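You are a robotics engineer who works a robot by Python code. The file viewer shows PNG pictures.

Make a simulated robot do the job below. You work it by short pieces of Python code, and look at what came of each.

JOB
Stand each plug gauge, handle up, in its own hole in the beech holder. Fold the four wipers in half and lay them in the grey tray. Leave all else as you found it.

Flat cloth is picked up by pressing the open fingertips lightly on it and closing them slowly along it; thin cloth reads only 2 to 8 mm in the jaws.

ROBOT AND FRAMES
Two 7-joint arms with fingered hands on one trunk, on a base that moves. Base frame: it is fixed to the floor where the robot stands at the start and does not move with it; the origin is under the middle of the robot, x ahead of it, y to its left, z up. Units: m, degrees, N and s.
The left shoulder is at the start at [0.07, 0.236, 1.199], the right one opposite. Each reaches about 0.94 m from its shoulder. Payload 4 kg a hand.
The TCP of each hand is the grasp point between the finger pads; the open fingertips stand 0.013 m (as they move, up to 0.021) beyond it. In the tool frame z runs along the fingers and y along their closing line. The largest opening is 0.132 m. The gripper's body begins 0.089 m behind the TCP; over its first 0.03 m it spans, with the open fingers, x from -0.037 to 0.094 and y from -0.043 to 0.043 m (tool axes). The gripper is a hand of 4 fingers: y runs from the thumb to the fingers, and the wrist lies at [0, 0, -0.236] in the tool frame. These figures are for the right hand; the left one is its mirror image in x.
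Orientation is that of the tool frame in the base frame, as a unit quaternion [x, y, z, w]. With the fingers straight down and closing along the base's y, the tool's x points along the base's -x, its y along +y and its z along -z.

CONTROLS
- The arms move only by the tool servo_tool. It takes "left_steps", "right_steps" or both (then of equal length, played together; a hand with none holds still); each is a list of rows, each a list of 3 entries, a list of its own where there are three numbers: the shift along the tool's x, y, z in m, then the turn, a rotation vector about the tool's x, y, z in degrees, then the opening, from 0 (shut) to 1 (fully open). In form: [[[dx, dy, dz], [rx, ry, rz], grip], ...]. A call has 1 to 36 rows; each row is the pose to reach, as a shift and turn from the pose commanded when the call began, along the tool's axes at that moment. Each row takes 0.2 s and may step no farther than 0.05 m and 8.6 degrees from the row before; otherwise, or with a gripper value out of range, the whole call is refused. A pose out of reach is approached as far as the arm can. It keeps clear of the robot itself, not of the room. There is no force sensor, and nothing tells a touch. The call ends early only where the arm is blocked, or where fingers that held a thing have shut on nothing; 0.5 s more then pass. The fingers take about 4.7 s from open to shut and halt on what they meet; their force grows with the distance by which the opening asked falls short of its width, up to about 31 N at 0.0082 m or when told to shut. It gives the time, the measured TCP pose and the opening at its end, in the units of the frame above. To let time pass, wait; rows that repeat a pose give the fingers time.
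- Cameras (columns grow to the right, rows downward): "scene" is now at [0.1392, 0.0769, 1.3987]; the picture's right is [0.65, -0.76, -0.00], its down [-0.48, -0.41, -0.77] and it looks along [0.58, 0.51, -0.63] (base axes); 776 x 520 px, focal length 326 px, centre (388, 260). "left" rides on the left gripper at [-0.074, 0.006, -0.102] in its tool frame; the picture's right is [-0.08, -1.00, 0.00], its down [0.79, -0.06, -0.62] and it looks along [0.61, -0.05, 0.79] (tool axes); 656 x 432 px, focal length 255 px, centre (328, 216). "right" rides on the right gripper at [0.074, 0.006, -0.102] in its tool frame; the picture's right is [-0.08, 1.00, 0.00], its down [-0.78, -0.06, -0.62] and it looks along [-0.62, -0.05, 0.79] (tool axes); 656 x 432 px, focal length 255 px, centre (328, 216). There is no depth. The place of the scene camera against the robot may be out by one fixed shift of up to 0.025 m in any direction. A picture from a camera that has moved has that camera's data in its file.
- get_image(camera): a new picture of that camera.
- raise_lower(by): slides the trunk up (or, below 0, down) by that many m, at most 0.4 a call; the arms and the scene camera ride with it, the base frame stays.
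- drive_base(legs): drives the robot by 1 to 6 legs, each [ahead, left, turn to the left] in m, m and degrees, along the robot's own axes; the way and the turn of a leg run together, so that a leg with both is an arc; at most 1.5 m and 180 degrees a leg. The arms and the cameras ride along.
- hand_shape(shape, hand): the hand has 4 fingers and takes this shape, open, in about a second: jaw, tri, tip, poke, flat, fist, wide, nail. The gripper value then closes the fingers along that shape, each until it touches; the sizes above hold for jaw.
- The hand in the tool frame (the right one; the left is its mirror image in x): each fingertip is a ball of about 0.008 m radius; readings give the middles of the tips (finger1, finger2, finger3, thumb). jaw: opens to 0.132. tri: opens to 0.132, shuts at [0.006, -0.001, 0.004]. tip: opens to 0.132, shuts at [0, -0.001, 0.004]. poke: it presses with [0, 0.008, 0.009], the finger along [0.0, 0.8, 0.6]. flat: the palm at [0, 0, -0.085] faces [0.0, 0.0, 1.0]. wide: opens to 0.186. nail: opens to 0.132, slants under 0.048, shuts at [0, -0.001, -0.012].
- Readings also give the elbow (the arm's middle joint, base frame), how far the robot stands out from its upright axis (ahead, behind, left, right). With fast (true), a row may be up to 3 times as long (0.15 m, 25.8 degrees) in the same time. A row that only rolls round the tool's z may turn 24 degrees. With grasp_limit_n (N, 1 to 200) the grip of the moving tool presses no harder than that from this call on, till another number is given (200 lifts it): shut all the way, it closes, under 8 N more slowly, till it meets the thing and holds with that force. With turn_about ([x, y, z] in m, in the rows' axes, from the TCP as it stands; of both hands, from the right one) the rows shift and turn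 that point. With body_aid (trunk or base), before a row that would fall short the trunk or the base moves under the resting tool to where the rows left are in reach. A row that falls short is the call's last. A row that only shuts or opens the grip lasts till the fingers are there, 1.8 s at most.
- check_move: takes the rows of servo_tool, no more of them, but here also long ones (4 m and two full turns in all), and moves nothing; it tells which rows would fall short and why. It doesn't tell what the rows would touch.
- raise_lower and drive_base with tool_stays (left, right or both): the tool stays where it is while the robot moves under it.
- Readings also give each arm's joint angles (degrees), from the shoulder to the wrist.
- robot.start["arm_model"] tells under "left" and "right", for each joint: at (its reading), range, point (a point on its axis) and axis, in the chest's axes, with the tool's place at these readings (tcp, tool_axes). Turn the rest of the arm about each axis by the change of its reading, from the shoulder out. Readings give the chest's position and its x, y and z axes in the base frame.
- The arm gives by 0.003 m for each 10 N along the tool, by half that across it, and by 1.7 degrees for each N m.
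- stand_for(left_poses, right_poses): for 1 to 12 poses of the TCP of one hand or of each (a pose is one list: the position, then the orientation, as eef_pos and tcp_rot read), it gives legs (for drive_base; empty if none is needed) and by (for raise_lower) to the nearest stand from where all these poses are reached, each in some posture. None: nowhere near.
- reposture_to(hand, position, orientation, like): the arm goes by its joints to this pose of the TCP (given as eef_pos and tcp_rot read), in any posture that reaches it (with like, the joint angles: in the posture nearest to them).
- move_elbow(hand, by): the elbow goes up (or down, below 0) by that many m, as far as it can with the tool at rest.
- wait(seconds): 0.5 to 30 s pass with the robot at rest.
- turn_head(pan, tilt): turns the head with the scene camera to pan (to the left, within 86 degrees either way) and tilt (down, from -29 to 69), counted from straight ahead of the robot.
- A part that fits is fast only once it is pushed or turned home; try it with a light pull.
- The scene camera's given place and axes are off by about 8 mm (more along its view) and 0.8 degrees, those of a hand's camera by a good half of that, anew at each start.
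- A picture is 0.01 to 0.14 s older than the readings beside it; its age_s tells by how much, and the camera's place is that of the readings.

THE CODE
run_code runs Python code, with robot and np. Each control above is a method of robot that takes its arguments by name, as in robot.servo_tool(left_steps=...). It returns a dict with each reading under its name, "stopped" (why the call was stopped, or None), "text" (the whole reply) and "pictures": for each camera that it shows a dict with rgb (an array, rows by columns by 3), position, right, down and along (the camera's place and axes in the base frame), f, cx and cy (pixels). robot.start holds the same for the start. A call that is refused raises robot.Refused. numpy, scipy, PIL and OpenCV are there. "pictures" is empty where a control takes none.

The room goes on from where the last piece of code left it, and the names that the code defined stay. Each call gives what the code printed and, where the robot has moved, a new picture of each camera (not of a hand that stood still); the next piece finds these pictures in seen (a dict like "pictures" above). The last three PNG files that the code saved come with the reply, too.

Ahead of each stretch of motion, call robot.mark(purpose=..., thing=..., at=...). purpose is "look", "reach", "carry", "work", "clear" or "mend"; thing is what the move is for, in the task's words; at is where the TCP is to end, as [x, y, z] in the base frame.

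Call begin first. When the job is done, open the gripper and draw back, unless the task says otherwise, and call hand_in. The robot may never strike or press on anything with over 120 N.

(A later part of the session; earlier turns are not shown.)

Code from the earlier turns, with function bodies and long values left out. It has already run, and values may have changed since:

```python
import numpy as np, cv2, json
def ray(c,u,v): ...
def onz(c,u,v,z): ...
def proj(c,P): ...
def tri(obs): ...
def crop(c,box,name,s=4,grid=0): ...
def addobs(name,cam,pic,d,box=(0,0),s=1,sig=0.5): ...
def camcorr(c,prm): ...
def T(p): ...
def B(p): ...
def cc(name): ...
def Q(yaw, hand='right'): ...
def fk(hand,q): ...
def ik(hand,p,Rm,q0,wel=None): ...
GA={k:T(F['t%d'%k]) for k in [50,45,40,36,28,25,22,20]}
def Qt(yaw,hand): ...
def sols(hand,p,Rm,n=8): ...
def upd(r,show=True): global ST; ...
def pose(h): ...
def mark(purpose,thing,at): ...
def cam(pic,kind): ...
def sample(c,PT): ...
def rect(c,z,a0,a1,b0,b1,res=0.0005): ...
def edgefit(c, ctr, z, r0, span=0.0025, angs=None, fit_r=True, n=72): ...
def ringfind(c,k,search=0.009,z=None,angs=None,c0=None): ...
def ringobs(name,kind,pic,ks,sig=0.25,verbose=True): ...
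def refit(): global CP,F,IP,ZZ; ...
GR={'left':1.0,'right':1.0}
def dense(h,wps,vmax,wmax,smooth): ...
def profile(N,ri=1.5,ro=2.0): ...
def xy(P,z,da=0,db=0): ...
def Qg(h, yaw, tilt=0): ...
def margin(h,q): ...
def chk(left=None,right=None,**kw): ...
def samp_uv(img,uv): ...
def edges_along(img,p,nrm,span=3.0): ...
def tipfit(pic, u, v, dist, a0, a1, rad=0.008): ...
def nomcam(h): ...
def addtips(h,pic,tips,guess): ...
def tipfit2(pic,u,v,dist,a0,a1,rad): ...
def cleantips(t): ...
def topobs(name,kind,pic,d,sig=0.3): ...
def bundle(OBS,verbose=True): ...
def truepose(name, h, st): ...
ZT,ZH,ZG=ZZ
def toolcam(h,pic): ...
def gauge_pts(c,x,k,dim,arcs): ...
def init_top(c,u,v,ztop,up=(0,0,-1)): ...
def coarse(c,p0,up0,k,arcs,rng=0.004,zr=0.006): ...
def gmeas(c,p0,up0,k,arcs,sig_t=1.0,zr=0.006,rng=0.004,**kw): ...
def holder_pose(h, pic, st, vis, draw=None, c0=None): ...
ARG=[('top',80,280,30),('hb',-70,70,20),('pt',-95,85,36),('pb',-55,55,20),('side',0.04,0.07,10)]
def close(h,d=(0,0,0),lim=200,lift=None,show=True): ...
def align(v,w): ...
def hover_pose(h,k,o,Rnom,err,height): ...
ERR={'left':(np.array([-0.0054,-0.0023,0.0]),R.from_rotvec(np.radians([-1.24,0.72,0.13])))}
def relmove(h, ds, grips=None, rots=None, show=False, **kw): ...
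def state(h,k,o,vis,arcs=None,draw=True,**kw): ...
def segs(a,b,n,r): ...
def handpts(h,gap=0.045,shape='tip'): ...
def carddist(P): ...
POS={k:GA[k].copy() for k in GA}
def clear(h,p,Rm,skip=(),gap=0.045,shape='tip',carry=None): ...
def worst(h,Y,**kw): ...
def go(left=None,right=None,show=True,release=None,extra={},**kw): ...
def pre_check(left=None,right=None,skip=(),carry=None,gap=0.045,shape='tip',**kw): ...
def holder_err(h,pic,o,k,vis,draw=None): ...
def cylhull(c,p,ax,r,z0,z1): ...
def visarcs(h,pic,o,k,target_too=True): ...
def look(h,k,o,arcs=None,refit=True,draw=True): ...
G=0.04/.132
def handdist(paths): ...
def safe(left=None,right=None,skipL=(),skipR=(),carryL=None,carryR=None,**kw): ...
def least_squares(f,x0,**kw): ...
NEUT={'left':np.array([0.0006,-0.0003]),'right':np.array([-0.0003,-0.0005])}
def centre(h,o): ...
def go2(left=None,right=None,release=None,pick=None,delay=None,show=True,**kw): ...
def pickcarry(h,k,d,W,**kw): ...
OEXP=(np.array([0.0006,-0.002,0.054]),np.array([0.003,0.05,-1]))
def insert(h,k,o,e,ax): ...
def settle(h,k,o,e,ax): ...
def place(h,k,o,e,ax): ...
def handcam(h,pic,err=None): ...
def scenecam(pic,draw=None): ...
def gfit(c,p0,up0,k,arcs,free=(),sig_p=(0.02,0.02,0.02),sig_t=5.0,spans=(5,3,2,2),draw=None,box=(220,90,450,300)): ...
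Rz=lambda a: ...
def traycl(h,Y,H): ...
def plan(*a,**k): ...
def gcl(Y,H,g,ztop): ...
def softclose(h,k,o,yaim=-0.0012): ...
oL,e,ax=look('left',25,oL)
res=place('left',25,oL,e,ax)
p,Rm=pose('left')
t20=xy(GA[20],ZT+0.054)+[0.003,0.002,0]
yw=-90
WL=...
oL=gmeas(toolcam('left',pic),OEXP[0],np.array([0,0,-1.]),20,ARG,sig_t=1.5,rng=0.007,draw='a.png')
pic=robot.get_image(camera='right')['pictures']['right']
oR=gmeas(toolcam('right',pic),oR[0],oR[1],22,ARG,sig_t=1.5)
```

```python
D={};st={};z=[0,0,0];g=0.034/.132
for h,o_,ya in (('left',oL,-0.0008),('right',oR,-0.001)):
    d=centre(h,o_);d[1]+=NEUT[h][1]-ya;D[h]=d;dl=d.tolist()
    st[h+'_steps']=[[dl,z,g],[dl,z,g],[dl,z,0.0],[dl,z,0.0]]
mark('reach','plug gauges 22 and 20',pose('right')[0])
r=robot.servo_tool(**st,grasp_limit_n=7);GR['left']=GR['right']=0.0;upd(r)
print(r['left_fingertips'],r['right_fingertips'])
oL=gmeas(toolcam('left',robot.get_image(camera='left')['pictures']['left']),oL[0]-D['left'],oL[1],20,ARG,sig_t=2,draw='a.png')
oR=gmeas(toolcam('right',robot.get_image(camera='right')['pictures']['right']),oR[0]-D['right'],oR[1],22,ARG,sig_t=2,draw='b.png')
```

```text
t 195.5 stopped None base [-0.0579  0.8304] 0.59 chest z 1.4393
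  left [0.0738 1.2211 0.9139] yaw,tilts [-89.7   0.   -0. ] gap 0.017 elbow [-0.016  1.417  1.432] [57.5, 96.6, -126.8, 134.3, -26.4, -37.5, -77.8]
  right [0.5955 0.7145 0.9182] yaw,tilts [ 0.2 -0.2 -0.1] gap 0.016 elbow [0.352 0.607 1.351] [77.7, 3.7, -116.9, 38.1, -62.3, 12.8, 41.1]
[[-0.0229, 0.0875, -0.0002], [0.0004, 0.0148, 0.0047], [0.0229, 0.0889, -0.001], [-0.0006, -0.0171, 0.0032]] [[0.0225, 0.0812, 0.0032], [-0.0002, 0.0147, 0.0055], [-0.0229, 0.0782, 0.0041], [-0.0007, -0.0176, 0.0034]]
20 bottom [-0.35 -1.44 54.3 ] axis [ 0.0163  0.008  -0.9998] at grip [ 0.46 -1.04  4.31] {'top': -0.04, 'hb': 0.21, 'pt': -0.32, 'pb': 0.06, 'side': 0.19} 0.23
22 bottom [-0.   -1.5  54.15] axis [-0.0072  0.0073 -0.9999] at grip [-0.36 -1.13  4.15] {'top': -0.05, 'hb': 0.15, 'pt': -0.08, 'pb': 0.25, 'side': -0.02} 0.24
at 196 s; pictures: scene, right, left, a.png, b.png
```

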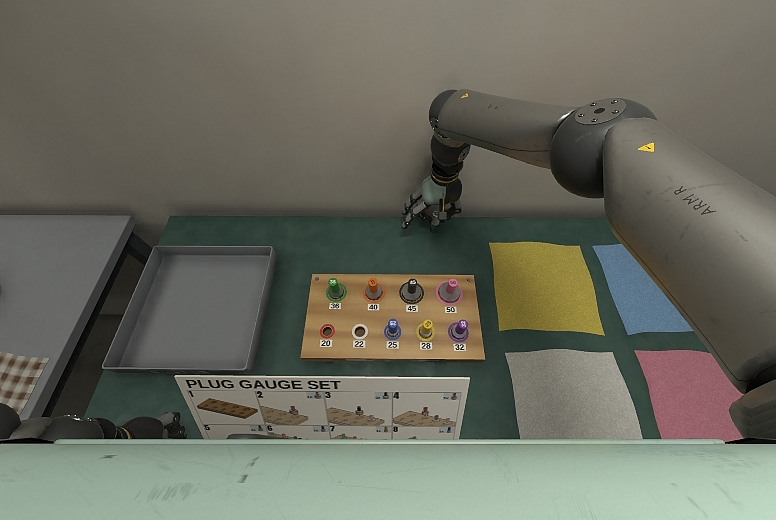

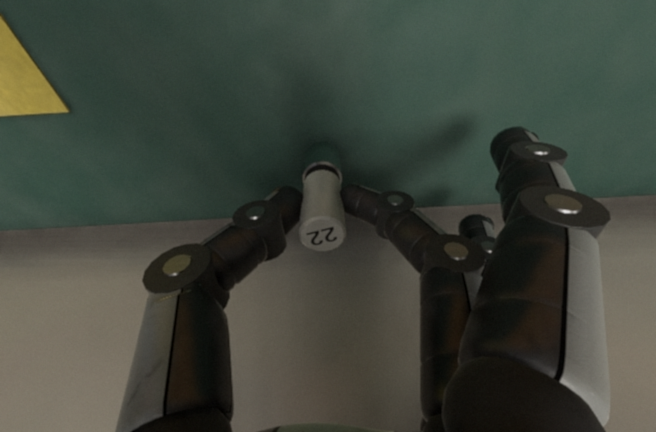

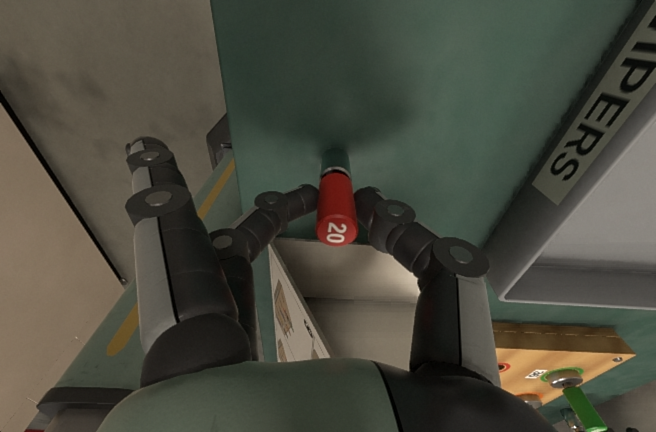

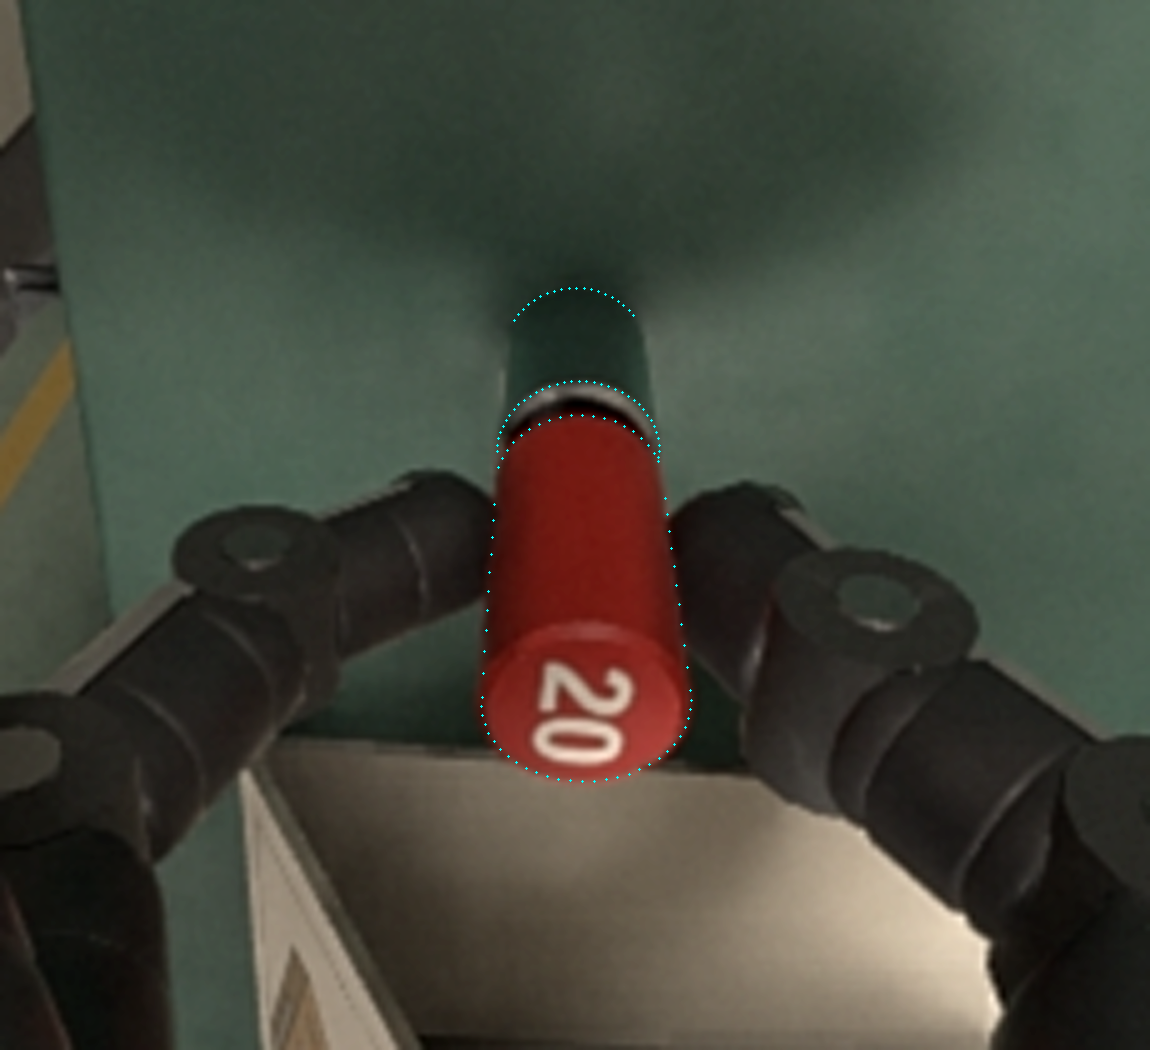

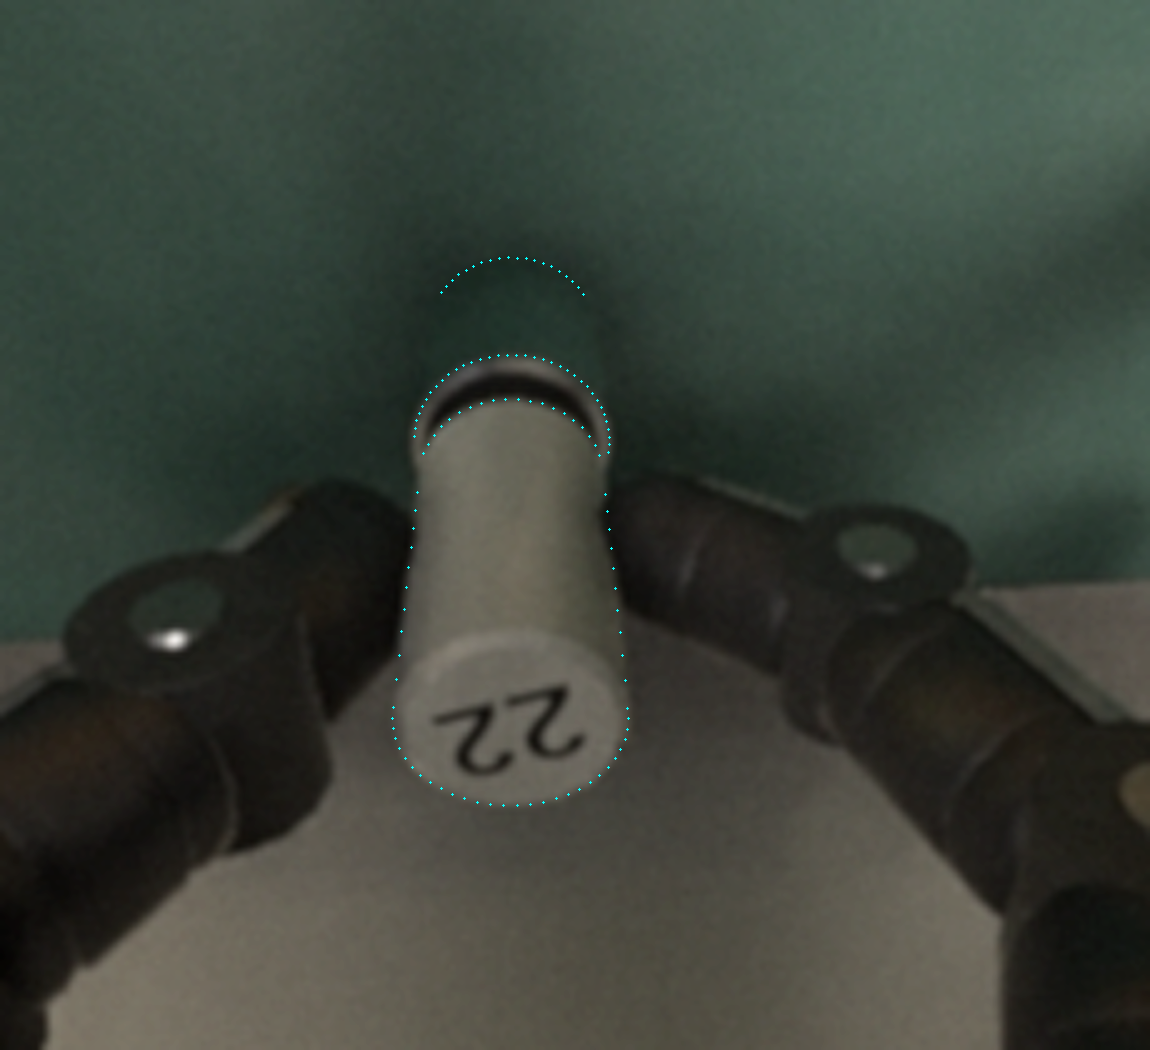

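```python
oe=(np.array([-0.0002,-0.0025,0.054]),np.array([0,0.035,-0.9994]))
ph,Rh=hover_pose('right',22,oe,Qt(30,'right'),ERR['right'],0.008)
pr,_=pose('right');pl,_=pose('left')
POS.pop(22,None);POS.pop(20,None)
WR=[(pr+[-0.002,0,0.02],None,0.0,0.008),(xy(pr,1.0)+[-0.03,0.01,0],Qt(3,'right'),0.0,0.03),(np.array([0.47,0.80,1.03]),Qt(14,'right'),0.0),(np.array([0.33,0.89,1.028]),Qt(28,'right'),0.0),(ph+[0,0,0.035],Rh,0.0),(ph,Rh,0.0,0.015)]
WL=[(pl+[0,0,0.02],None,0.0,0.008),(xy(pl,0.985)+[0.015,0.005,0],Qt(-88,'left'),0.0,0.03),(np.array([0.2,1.24,1.0]),Qt(-75,'left'),0.0),(np.array([0.30,1.20,1.005]),Qt(-58,'left'),0.0)]
ok=safe(left=WL,right=WR,carryL=20,carryR=22,vmax=0.038)
if ok:
    st,paths=plan(left=WL,right=WR,vmax=0.038)
    for k_ in st: st[k_]=[[z,z,0.0]]+st[k_]
    mark('carry','plug gauge 22',ph)
    r=robot.servo_tool(**st,grasp_limit_n=14);upd(r)
    oL=gmeas(toolcam('left',robot.get_image(camera='left')['pictures']['left']),oL[0],oL[1],20,ARG,sig_t=3)
    oR,e,ax=look('right',22,oe)
```

```text
rows 18 every row is in reach {'left': {'card': 29}, 'right': {'wall': 22, 40: 25, 25: 28}} hands 126.0
t 200.4 stopped None base [-0.0579  0.8304] 0.59 chest z 1.4387
  left [0.2997 1.1996 1.0056] yaw,tilts [-58.1  -0.3  -0.2] gap 0.0163 elbow [0.114 1.399 1.4  ] [70.8, 76.1, -92.8, 124.5, -74.1, -16.1, -12.6]
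  right [0.3023 0.8995 0.9573] yaw,tilts [29.6  1.5  1.8] gap 0.0154 elbow [0.358 0.633 1.383] [82.8, -0.5, -114.0, 100.1, -65.4, -10.3, 70.5]
20 bottom [-0.3  -1.85 54.01] axis [ 0.0116  0.0281 -0.9995] at grip [ 0.28 -0.44  4.03] {'top': -0.0, 'hb': 0.2, 'pt': -0.39, 'pb': 0.08, 'side': 0.01} 0.21
22 bottom [ 0.06 -1.71 54.35] axis [-0.0143  0.0218 -0.9997] at grip [-0.66 -0.62  4.37] {'top': 0.1, 'hb': 0.21, 'pt': -0.88, 'pb': 0.1, 'side': 0.17} 0.33
holder fit: n 194 med 0.23 dr -0.04 true-told [-1.2  6.9  0. ] [-0.16  0.24  0.03]
bottom - hole [-1.84  2.54  9.23] axis [ 0.0321 -0.0029  0.9995]
at 200 s; pictures: scene, right, left, a.png, b.png
```

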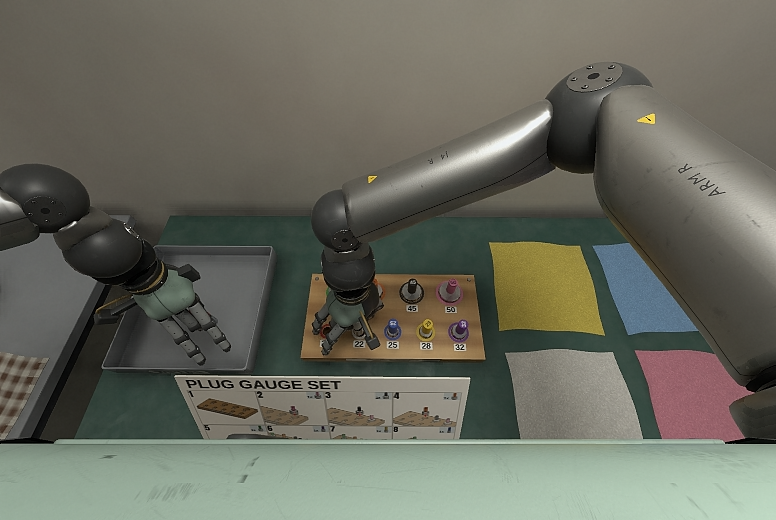

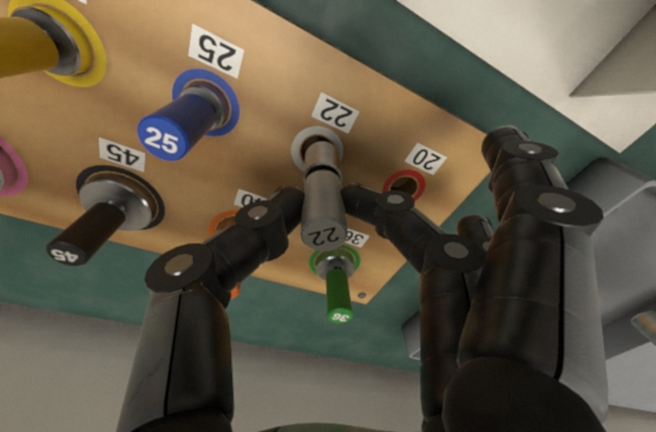

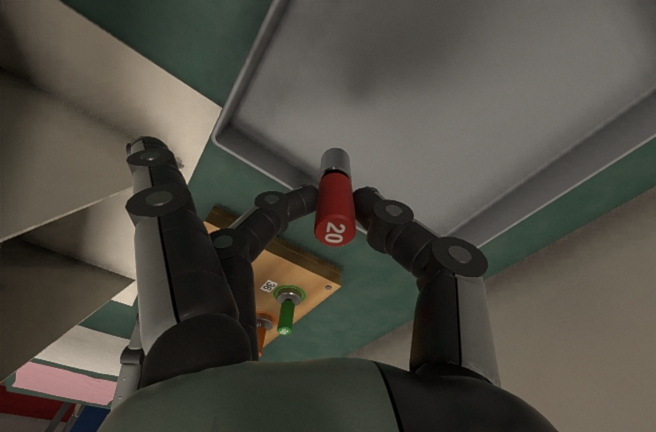

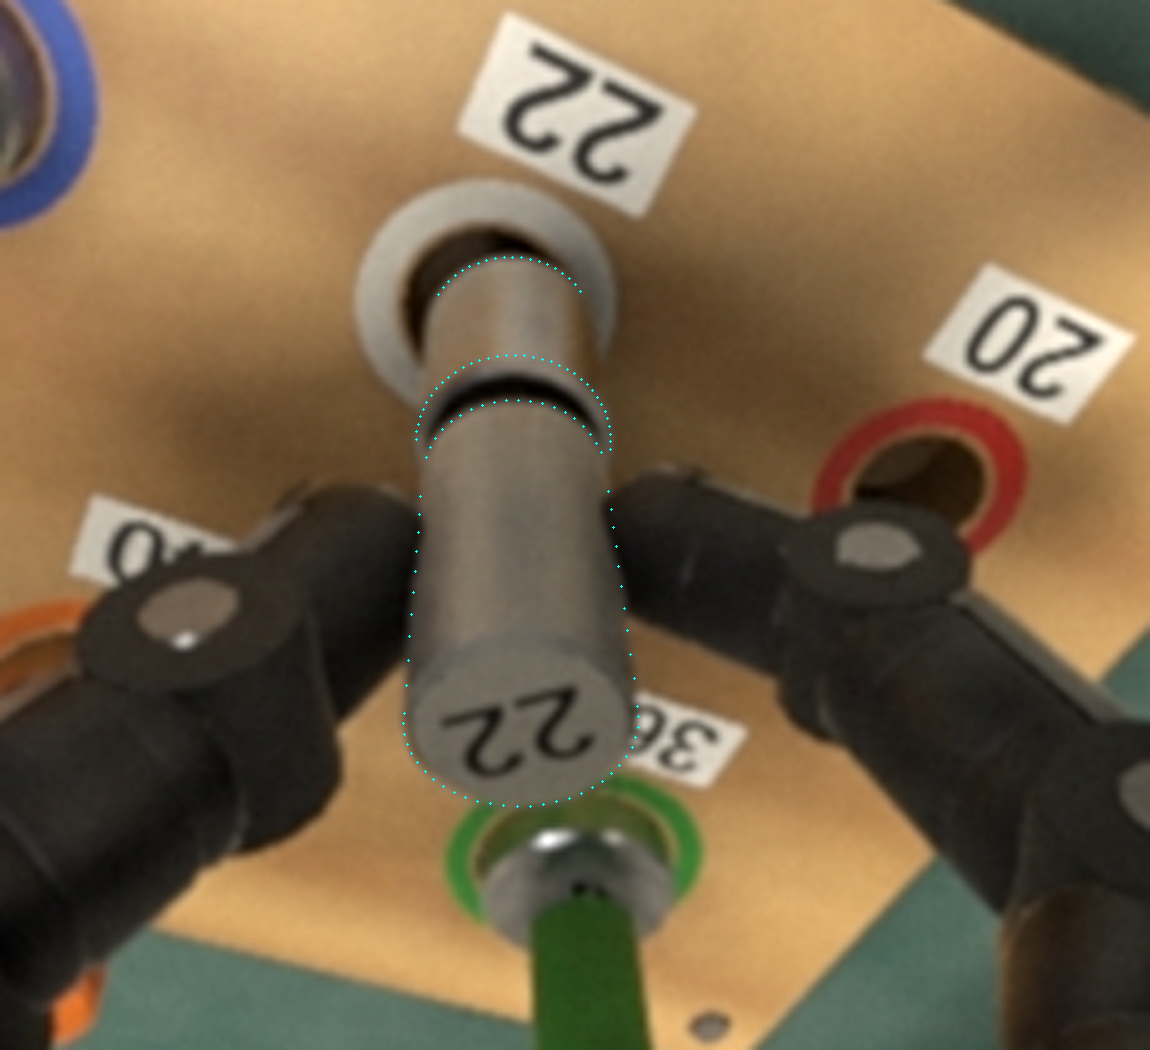

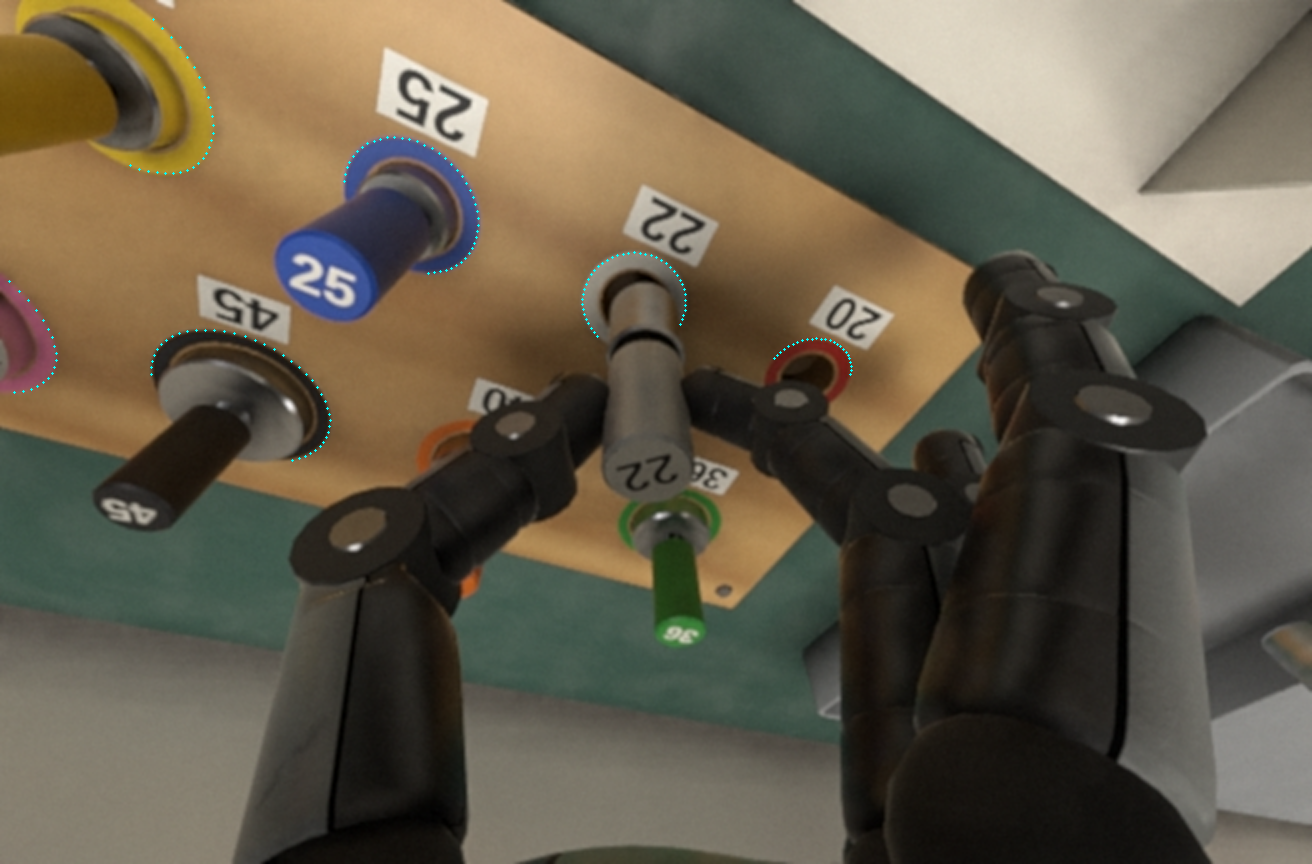

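```python
res=place('right',22,oR,e,ax);print(res[0])
```

```text
22 bottom [ 0.12 -1.58 54.92] axis [-0.0236  0.0179 -0.9996] at grip [-1.06 -0.69  4.94] {'top': 0.02, 'hb': 0.26, 'pt': -0.55, 'pb': 0.1, 'side': 0.33} 0.29
holder fit: n 187 med 0.22 dr -0.03 true-told [-1.2  7.1  0.1] [-0.05  0.29  0.07]
bottom - hole [-0.2  -0.03  2.44] axis [0.0135 0.0011 0.9999]
22 bottom [-0.4  -1.52 53.77] axis [ 0.004   0.0193 -0.9998] at grip [-0.2  -0.55  3.78] {'top': -0.03, 'hb': 0.31, 'pt': -0.29, 'side': 0.14} 0.24
22 bottom [-0.42 -1.56 53.6 ] axis [ 0.0072  0.0202 -0.9998] at grip [-0.06 -0.55  3.62] {'top': 0.02, 'hb': 0.27, 'pt': -0.26, 'side': 0.15} 0.25
holder fit: n 179 med 0.21 dr -0.03 true-told [-1.3  7.   0.1] [-0.21  0.17  0.13]
bottom - hole [ 0.22  0.03 -4.42] axis [0.0055 0.0027 1.    ]
top moved px [ 0.0886 -0.853 ]
t 203.7 stopped None base [-0.0579  0.8304] 0.59 chest z 1.4388
  left [0.2995 1.1996 1.0057] yaw,tilts [-58.1  -0.3  -0.2] gap 0.0163 elbow [0.114 1.399 1.4  ] [70.7, 76.1, -92.8, 124.5, -74.1, -16.1, -12.6]
  right [0.3029 0.8968 0.9279] yaw,tilts [30.  -0.6  1.6] gap 0.0155 elbow [0.354 0.638 1.365] [80.0, -1.5, -116.8, 98.0, -63.3, -14.5, 69.0]
22 bottom [ 0.34 -1.18 54.15] axis [-0.0212  0.0121 -0.9997] at grip [-0.72 -0.58  4.17] {'top': -0.2, 'hb': 0.23, 'pt': -0.14, 'side': 0.28} 0.4
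holder fit: n 122 med 0.14 dr -0.04 true-told [-1.5  6.8  1.1] [0.15 0.24 0.04]
bottom - hole [  0.23  -0.1  -19.59] axis [ 0.0048 -0.0038  1.    ]
True
at 204 s; pictures: scene, right, a.png, b.png
```

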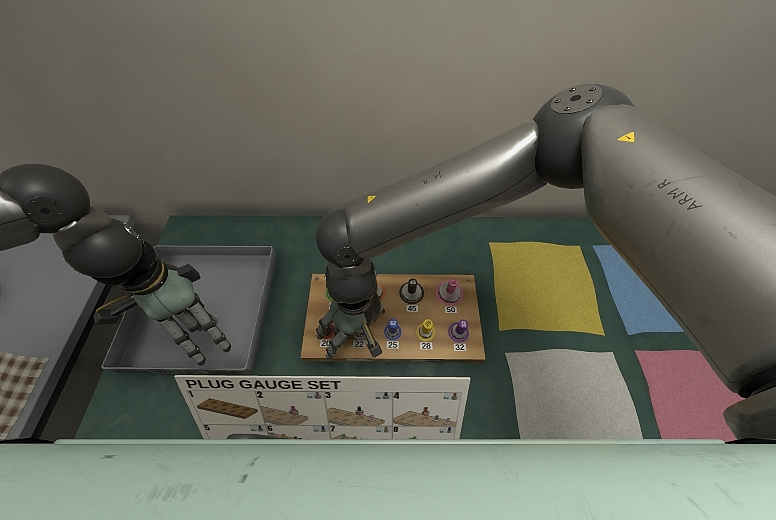

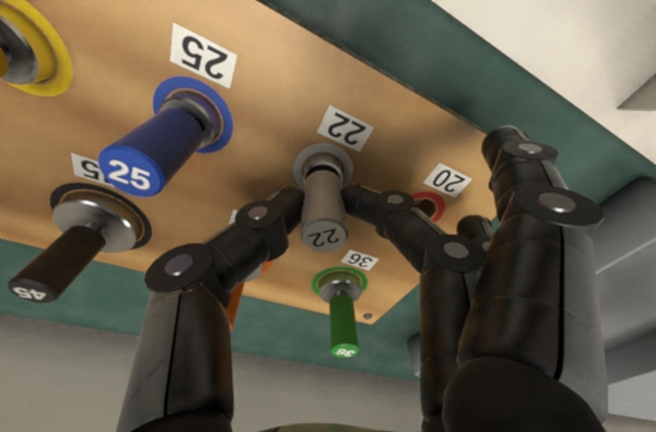

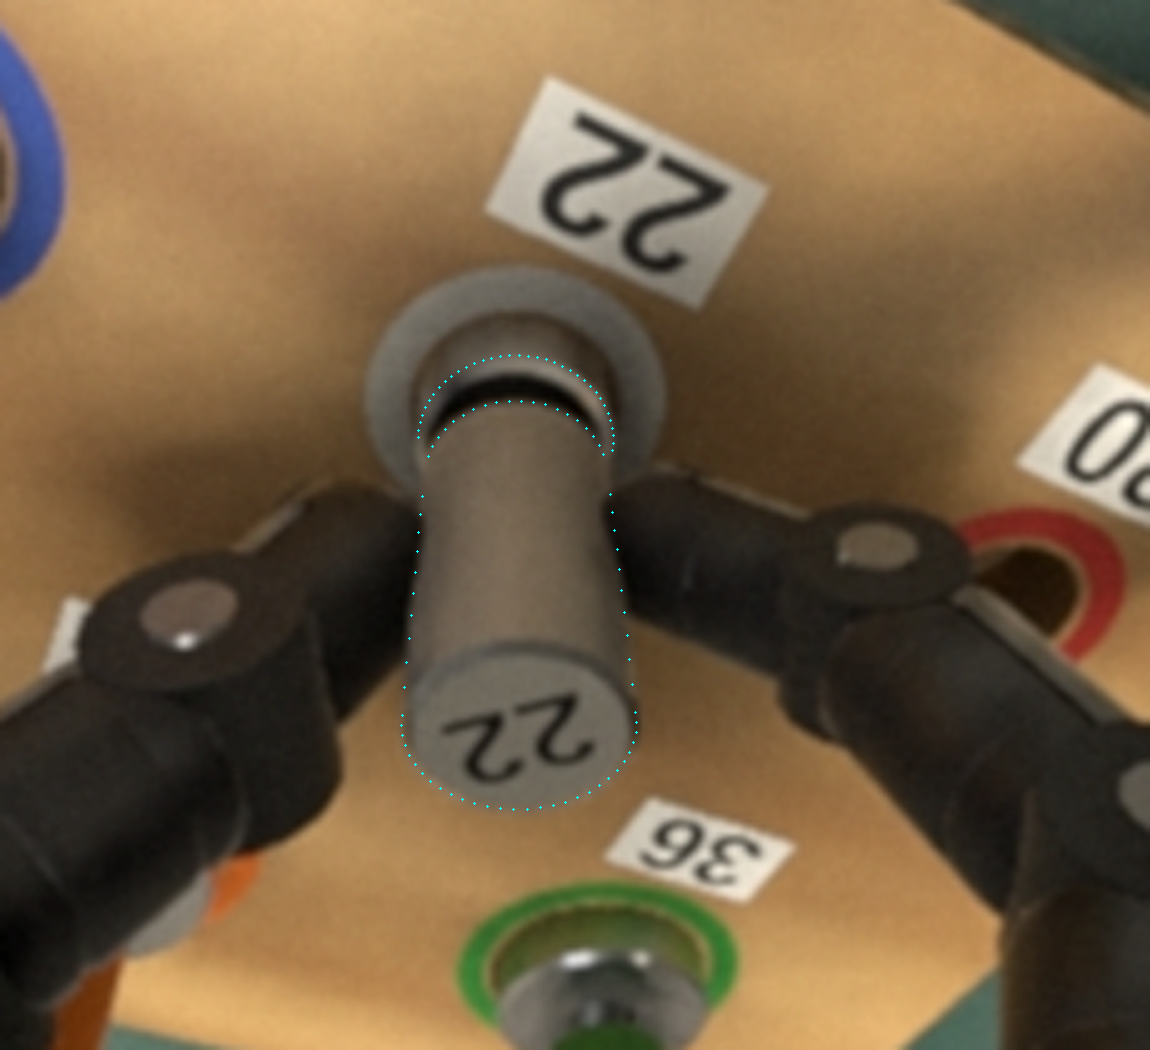

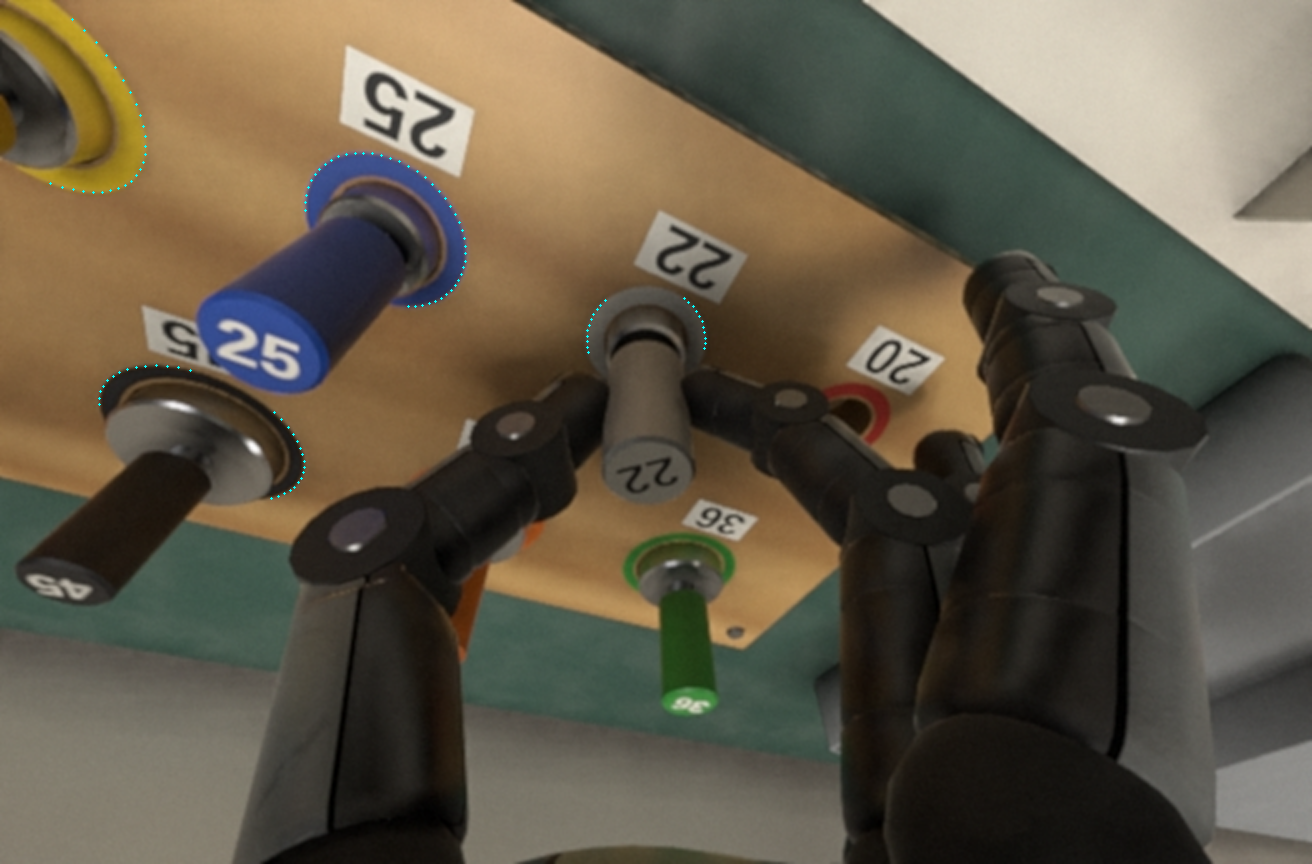

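```python
import time
pr,_=pose('right');pl,_=pose('left')
ph,Rh=hover_pose('left',20,oL,Qt(-50,'left'),ERR['left'],0.008)
WR=[(pr+[0,0,0.055],None,G,0.025),(np.array([0.33,0.80,1.015]),Qt(45,'right'),G),(np.array([0.42,0.60,1.02]),Qt(90,'right'),G)]
WL=[(np.array([0.305,1.02,1.01]),Qt(-52,'left'),0.0),(ph+[0,0,0.035],Rh,0.0),(ph,Rh,0.0,0.015)]
g0=GR['right'];GR['right']=G
ok=safe(left=WL,right=WR,carryL=20,skipR=(22,),delay={'left':4},vmax=0.04);GR['right']=g0
if ok:
    mark('carry','plug gauge 20',ph)
    go(left=WL,right=WR,release=('right',G),delay={'left':4},vmax=0.04)
    oL,e,ax=look('left',20,oL)
```

```text
rows 14 every row is in reach {'left': {22: 22}, 'right': {25: 17}} hands 127.0
t 208.9 stopped None base [-0.0579  0.8304] 0.59 chest z 1.4384
  left [0.306  0.9775 0.954 ] yaw,tilts [-50.2  -0.1  -0.2] gap 0.0163 elbow [0.308 1.24  1.377] [80.7, 33.6, -114.4, 120.0, -67.3, -21.6, 32.9]
  right [0.4182 0.5995 1.0182] yaw,tilts [89.9 -0.2  0.5] gap 0.0406 elbow [0.289 0.384 1.47 ] [100.4, 42.8, -124.8, 110.5, -60.9, -2.4, -24.5]
20 bottom [-0.45 -1.93 54.16] axis [ 0.0155  0.0277 -0.9995] at grip [ 0.32 -0.54  4.18] {'top': -0.01, 'hb': 0.15, 'pt': -0.34, 'pb': 0.13, 'side': -0.04} 0.17
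holder fit: n 42 med 0.06 dr 0.0 true-told [-4.2 -1.7  1.4] [-1.03  0.91  0.31]
bottom - hole [0.37 0.22 7.66] axis [ 0.0021 -0.008   1.    ]
at 209 s; pictures: scene, right, left, a.png, b.png
```

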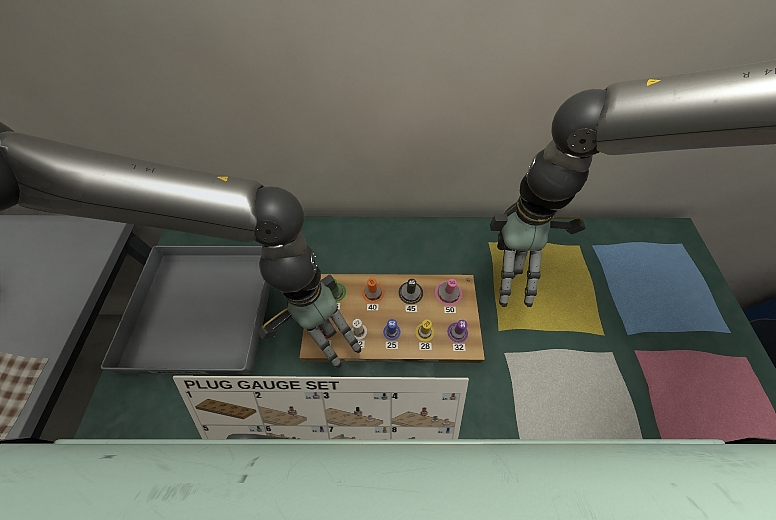

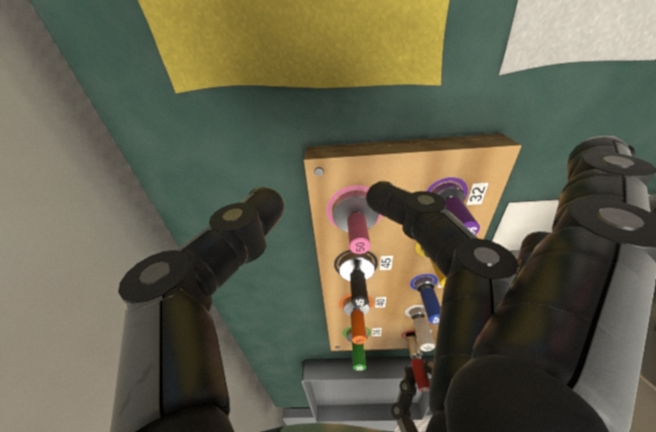

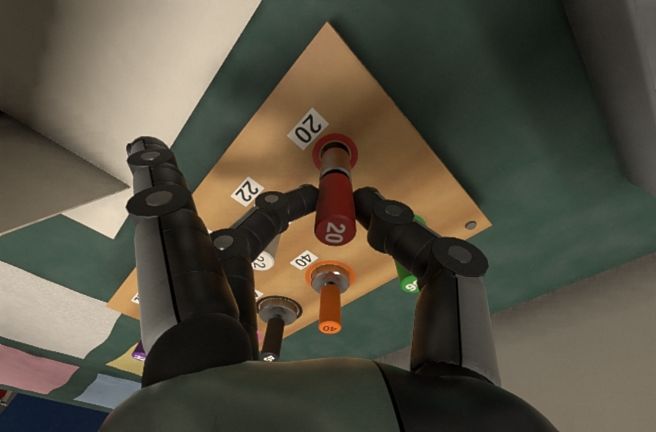

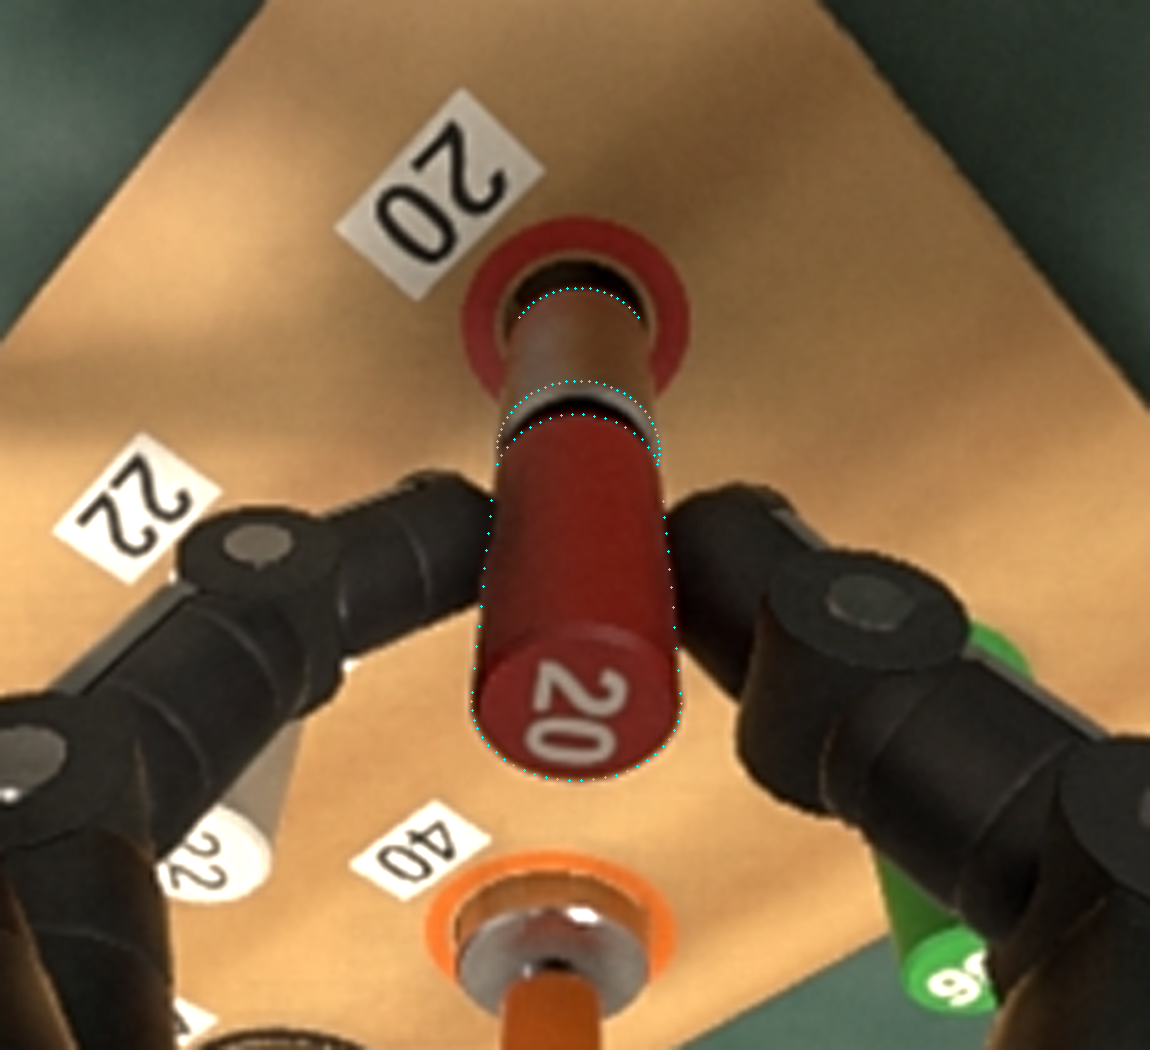

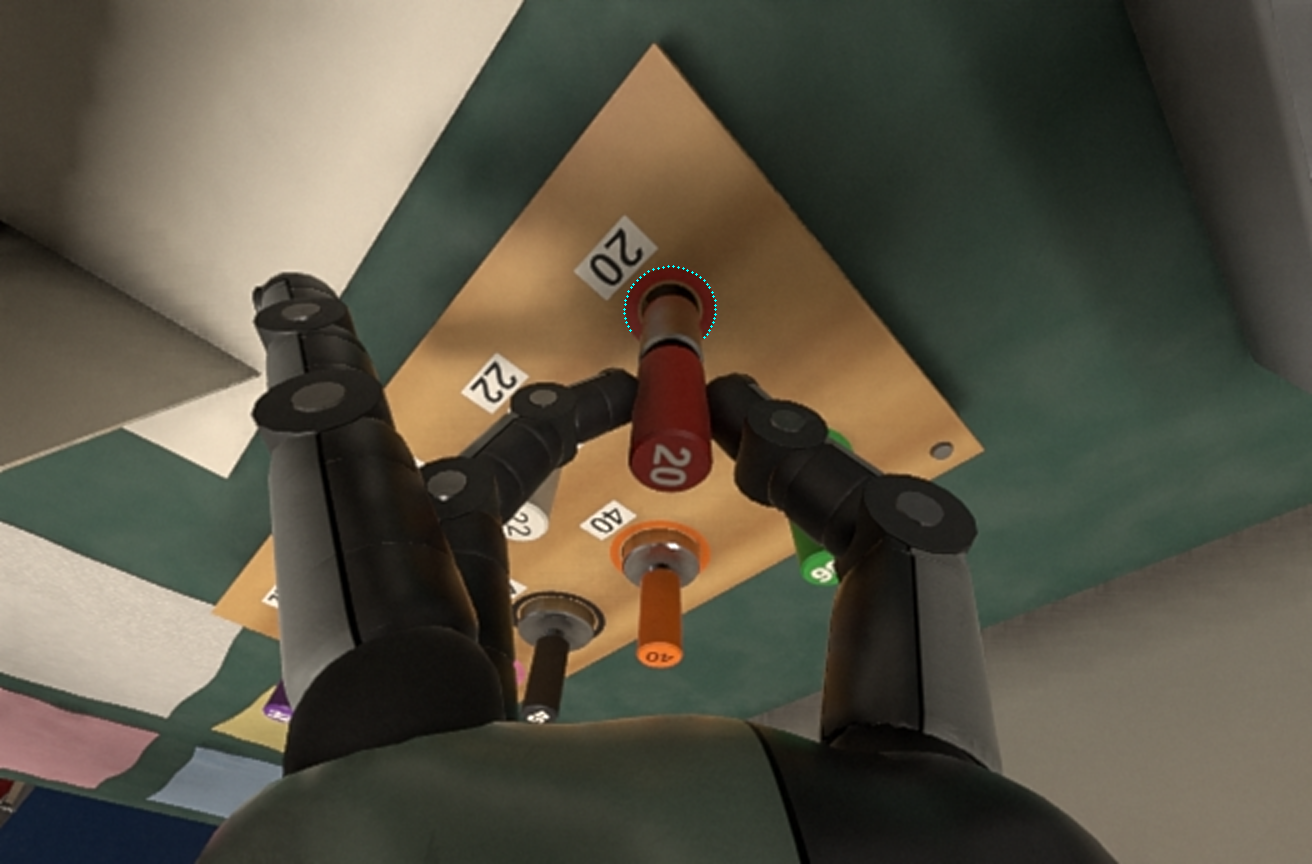

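```python
res=place('left',20,oL,e,ax);print(res[0])
```

```text
20 bottom [-0.09 -1.82 53.5 ] axis [-0.0012  0.0272 -0.9996] at grip [-0.15 -0.46  3.52] {'top': -0.01, 'hb': 0.2, 'pt': -0.09, 'side': -0.17} 0.16
20 bottom [-0.05 -1.82 53.49] axis [-0.0022  0.0272 -0.9996] at grip [-0.15 -0.46  3.51] {'top': -0.02, 'hb': 0.21, 'pt': -0.14, 'side': -0.18} 0.15
holder fit: n 40 med 0.06 dr 0.0 true-told [-4.1 -1.7  1.2] [-1.08  0.85  0.31]
bottom - hole [-0.16 -0.08 -5.45] axis [ 0.0021 -0.0009  1.    ]
top moved px [ 0.0681 -0.4757]
t 211.4 stopped None base [-0.0579  0.8304] 0.59 chest z 1.4385
  left [0.306  0.9773 0.9267] yaw,tilts [-50.4  -0.2  -0.6] gap 0.0165 elbow [0.304 1.24  1.359] [77.4, 33.4, -115.5, 116.4, -63.9, -23.7, 28.8]
  right [0.4183 0.5995 1.0182] yaw,tilts [89.8 -0.2  0.5] gap 0.0406 elbow [0.289 0.384 1.47 ] [100.3, 42.7, -124.8, 110.5, -61.0, -2.4, -24.4]
20 bottom [-0.45 -1.87 53.16] axis [ 0.0049  0.0295 -0.9996] at grip [-0.2  -0.39  3.18] {'top': -0.03, 'hb': 0.64, 'pt': -0.01, 'side': -0.03} 0.15
holder fit: n 19 med 0.04 dr 0.0 true-told [-4.1 -1.7  1.1] [-1.    0.76  0.3 ]
bottom - hole [  0.7   -0.31 -19.98] axis [-0.0012 -0.0013  1.    ]
True
at 211 s; pictures: scene, left, a.png, b.png
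```

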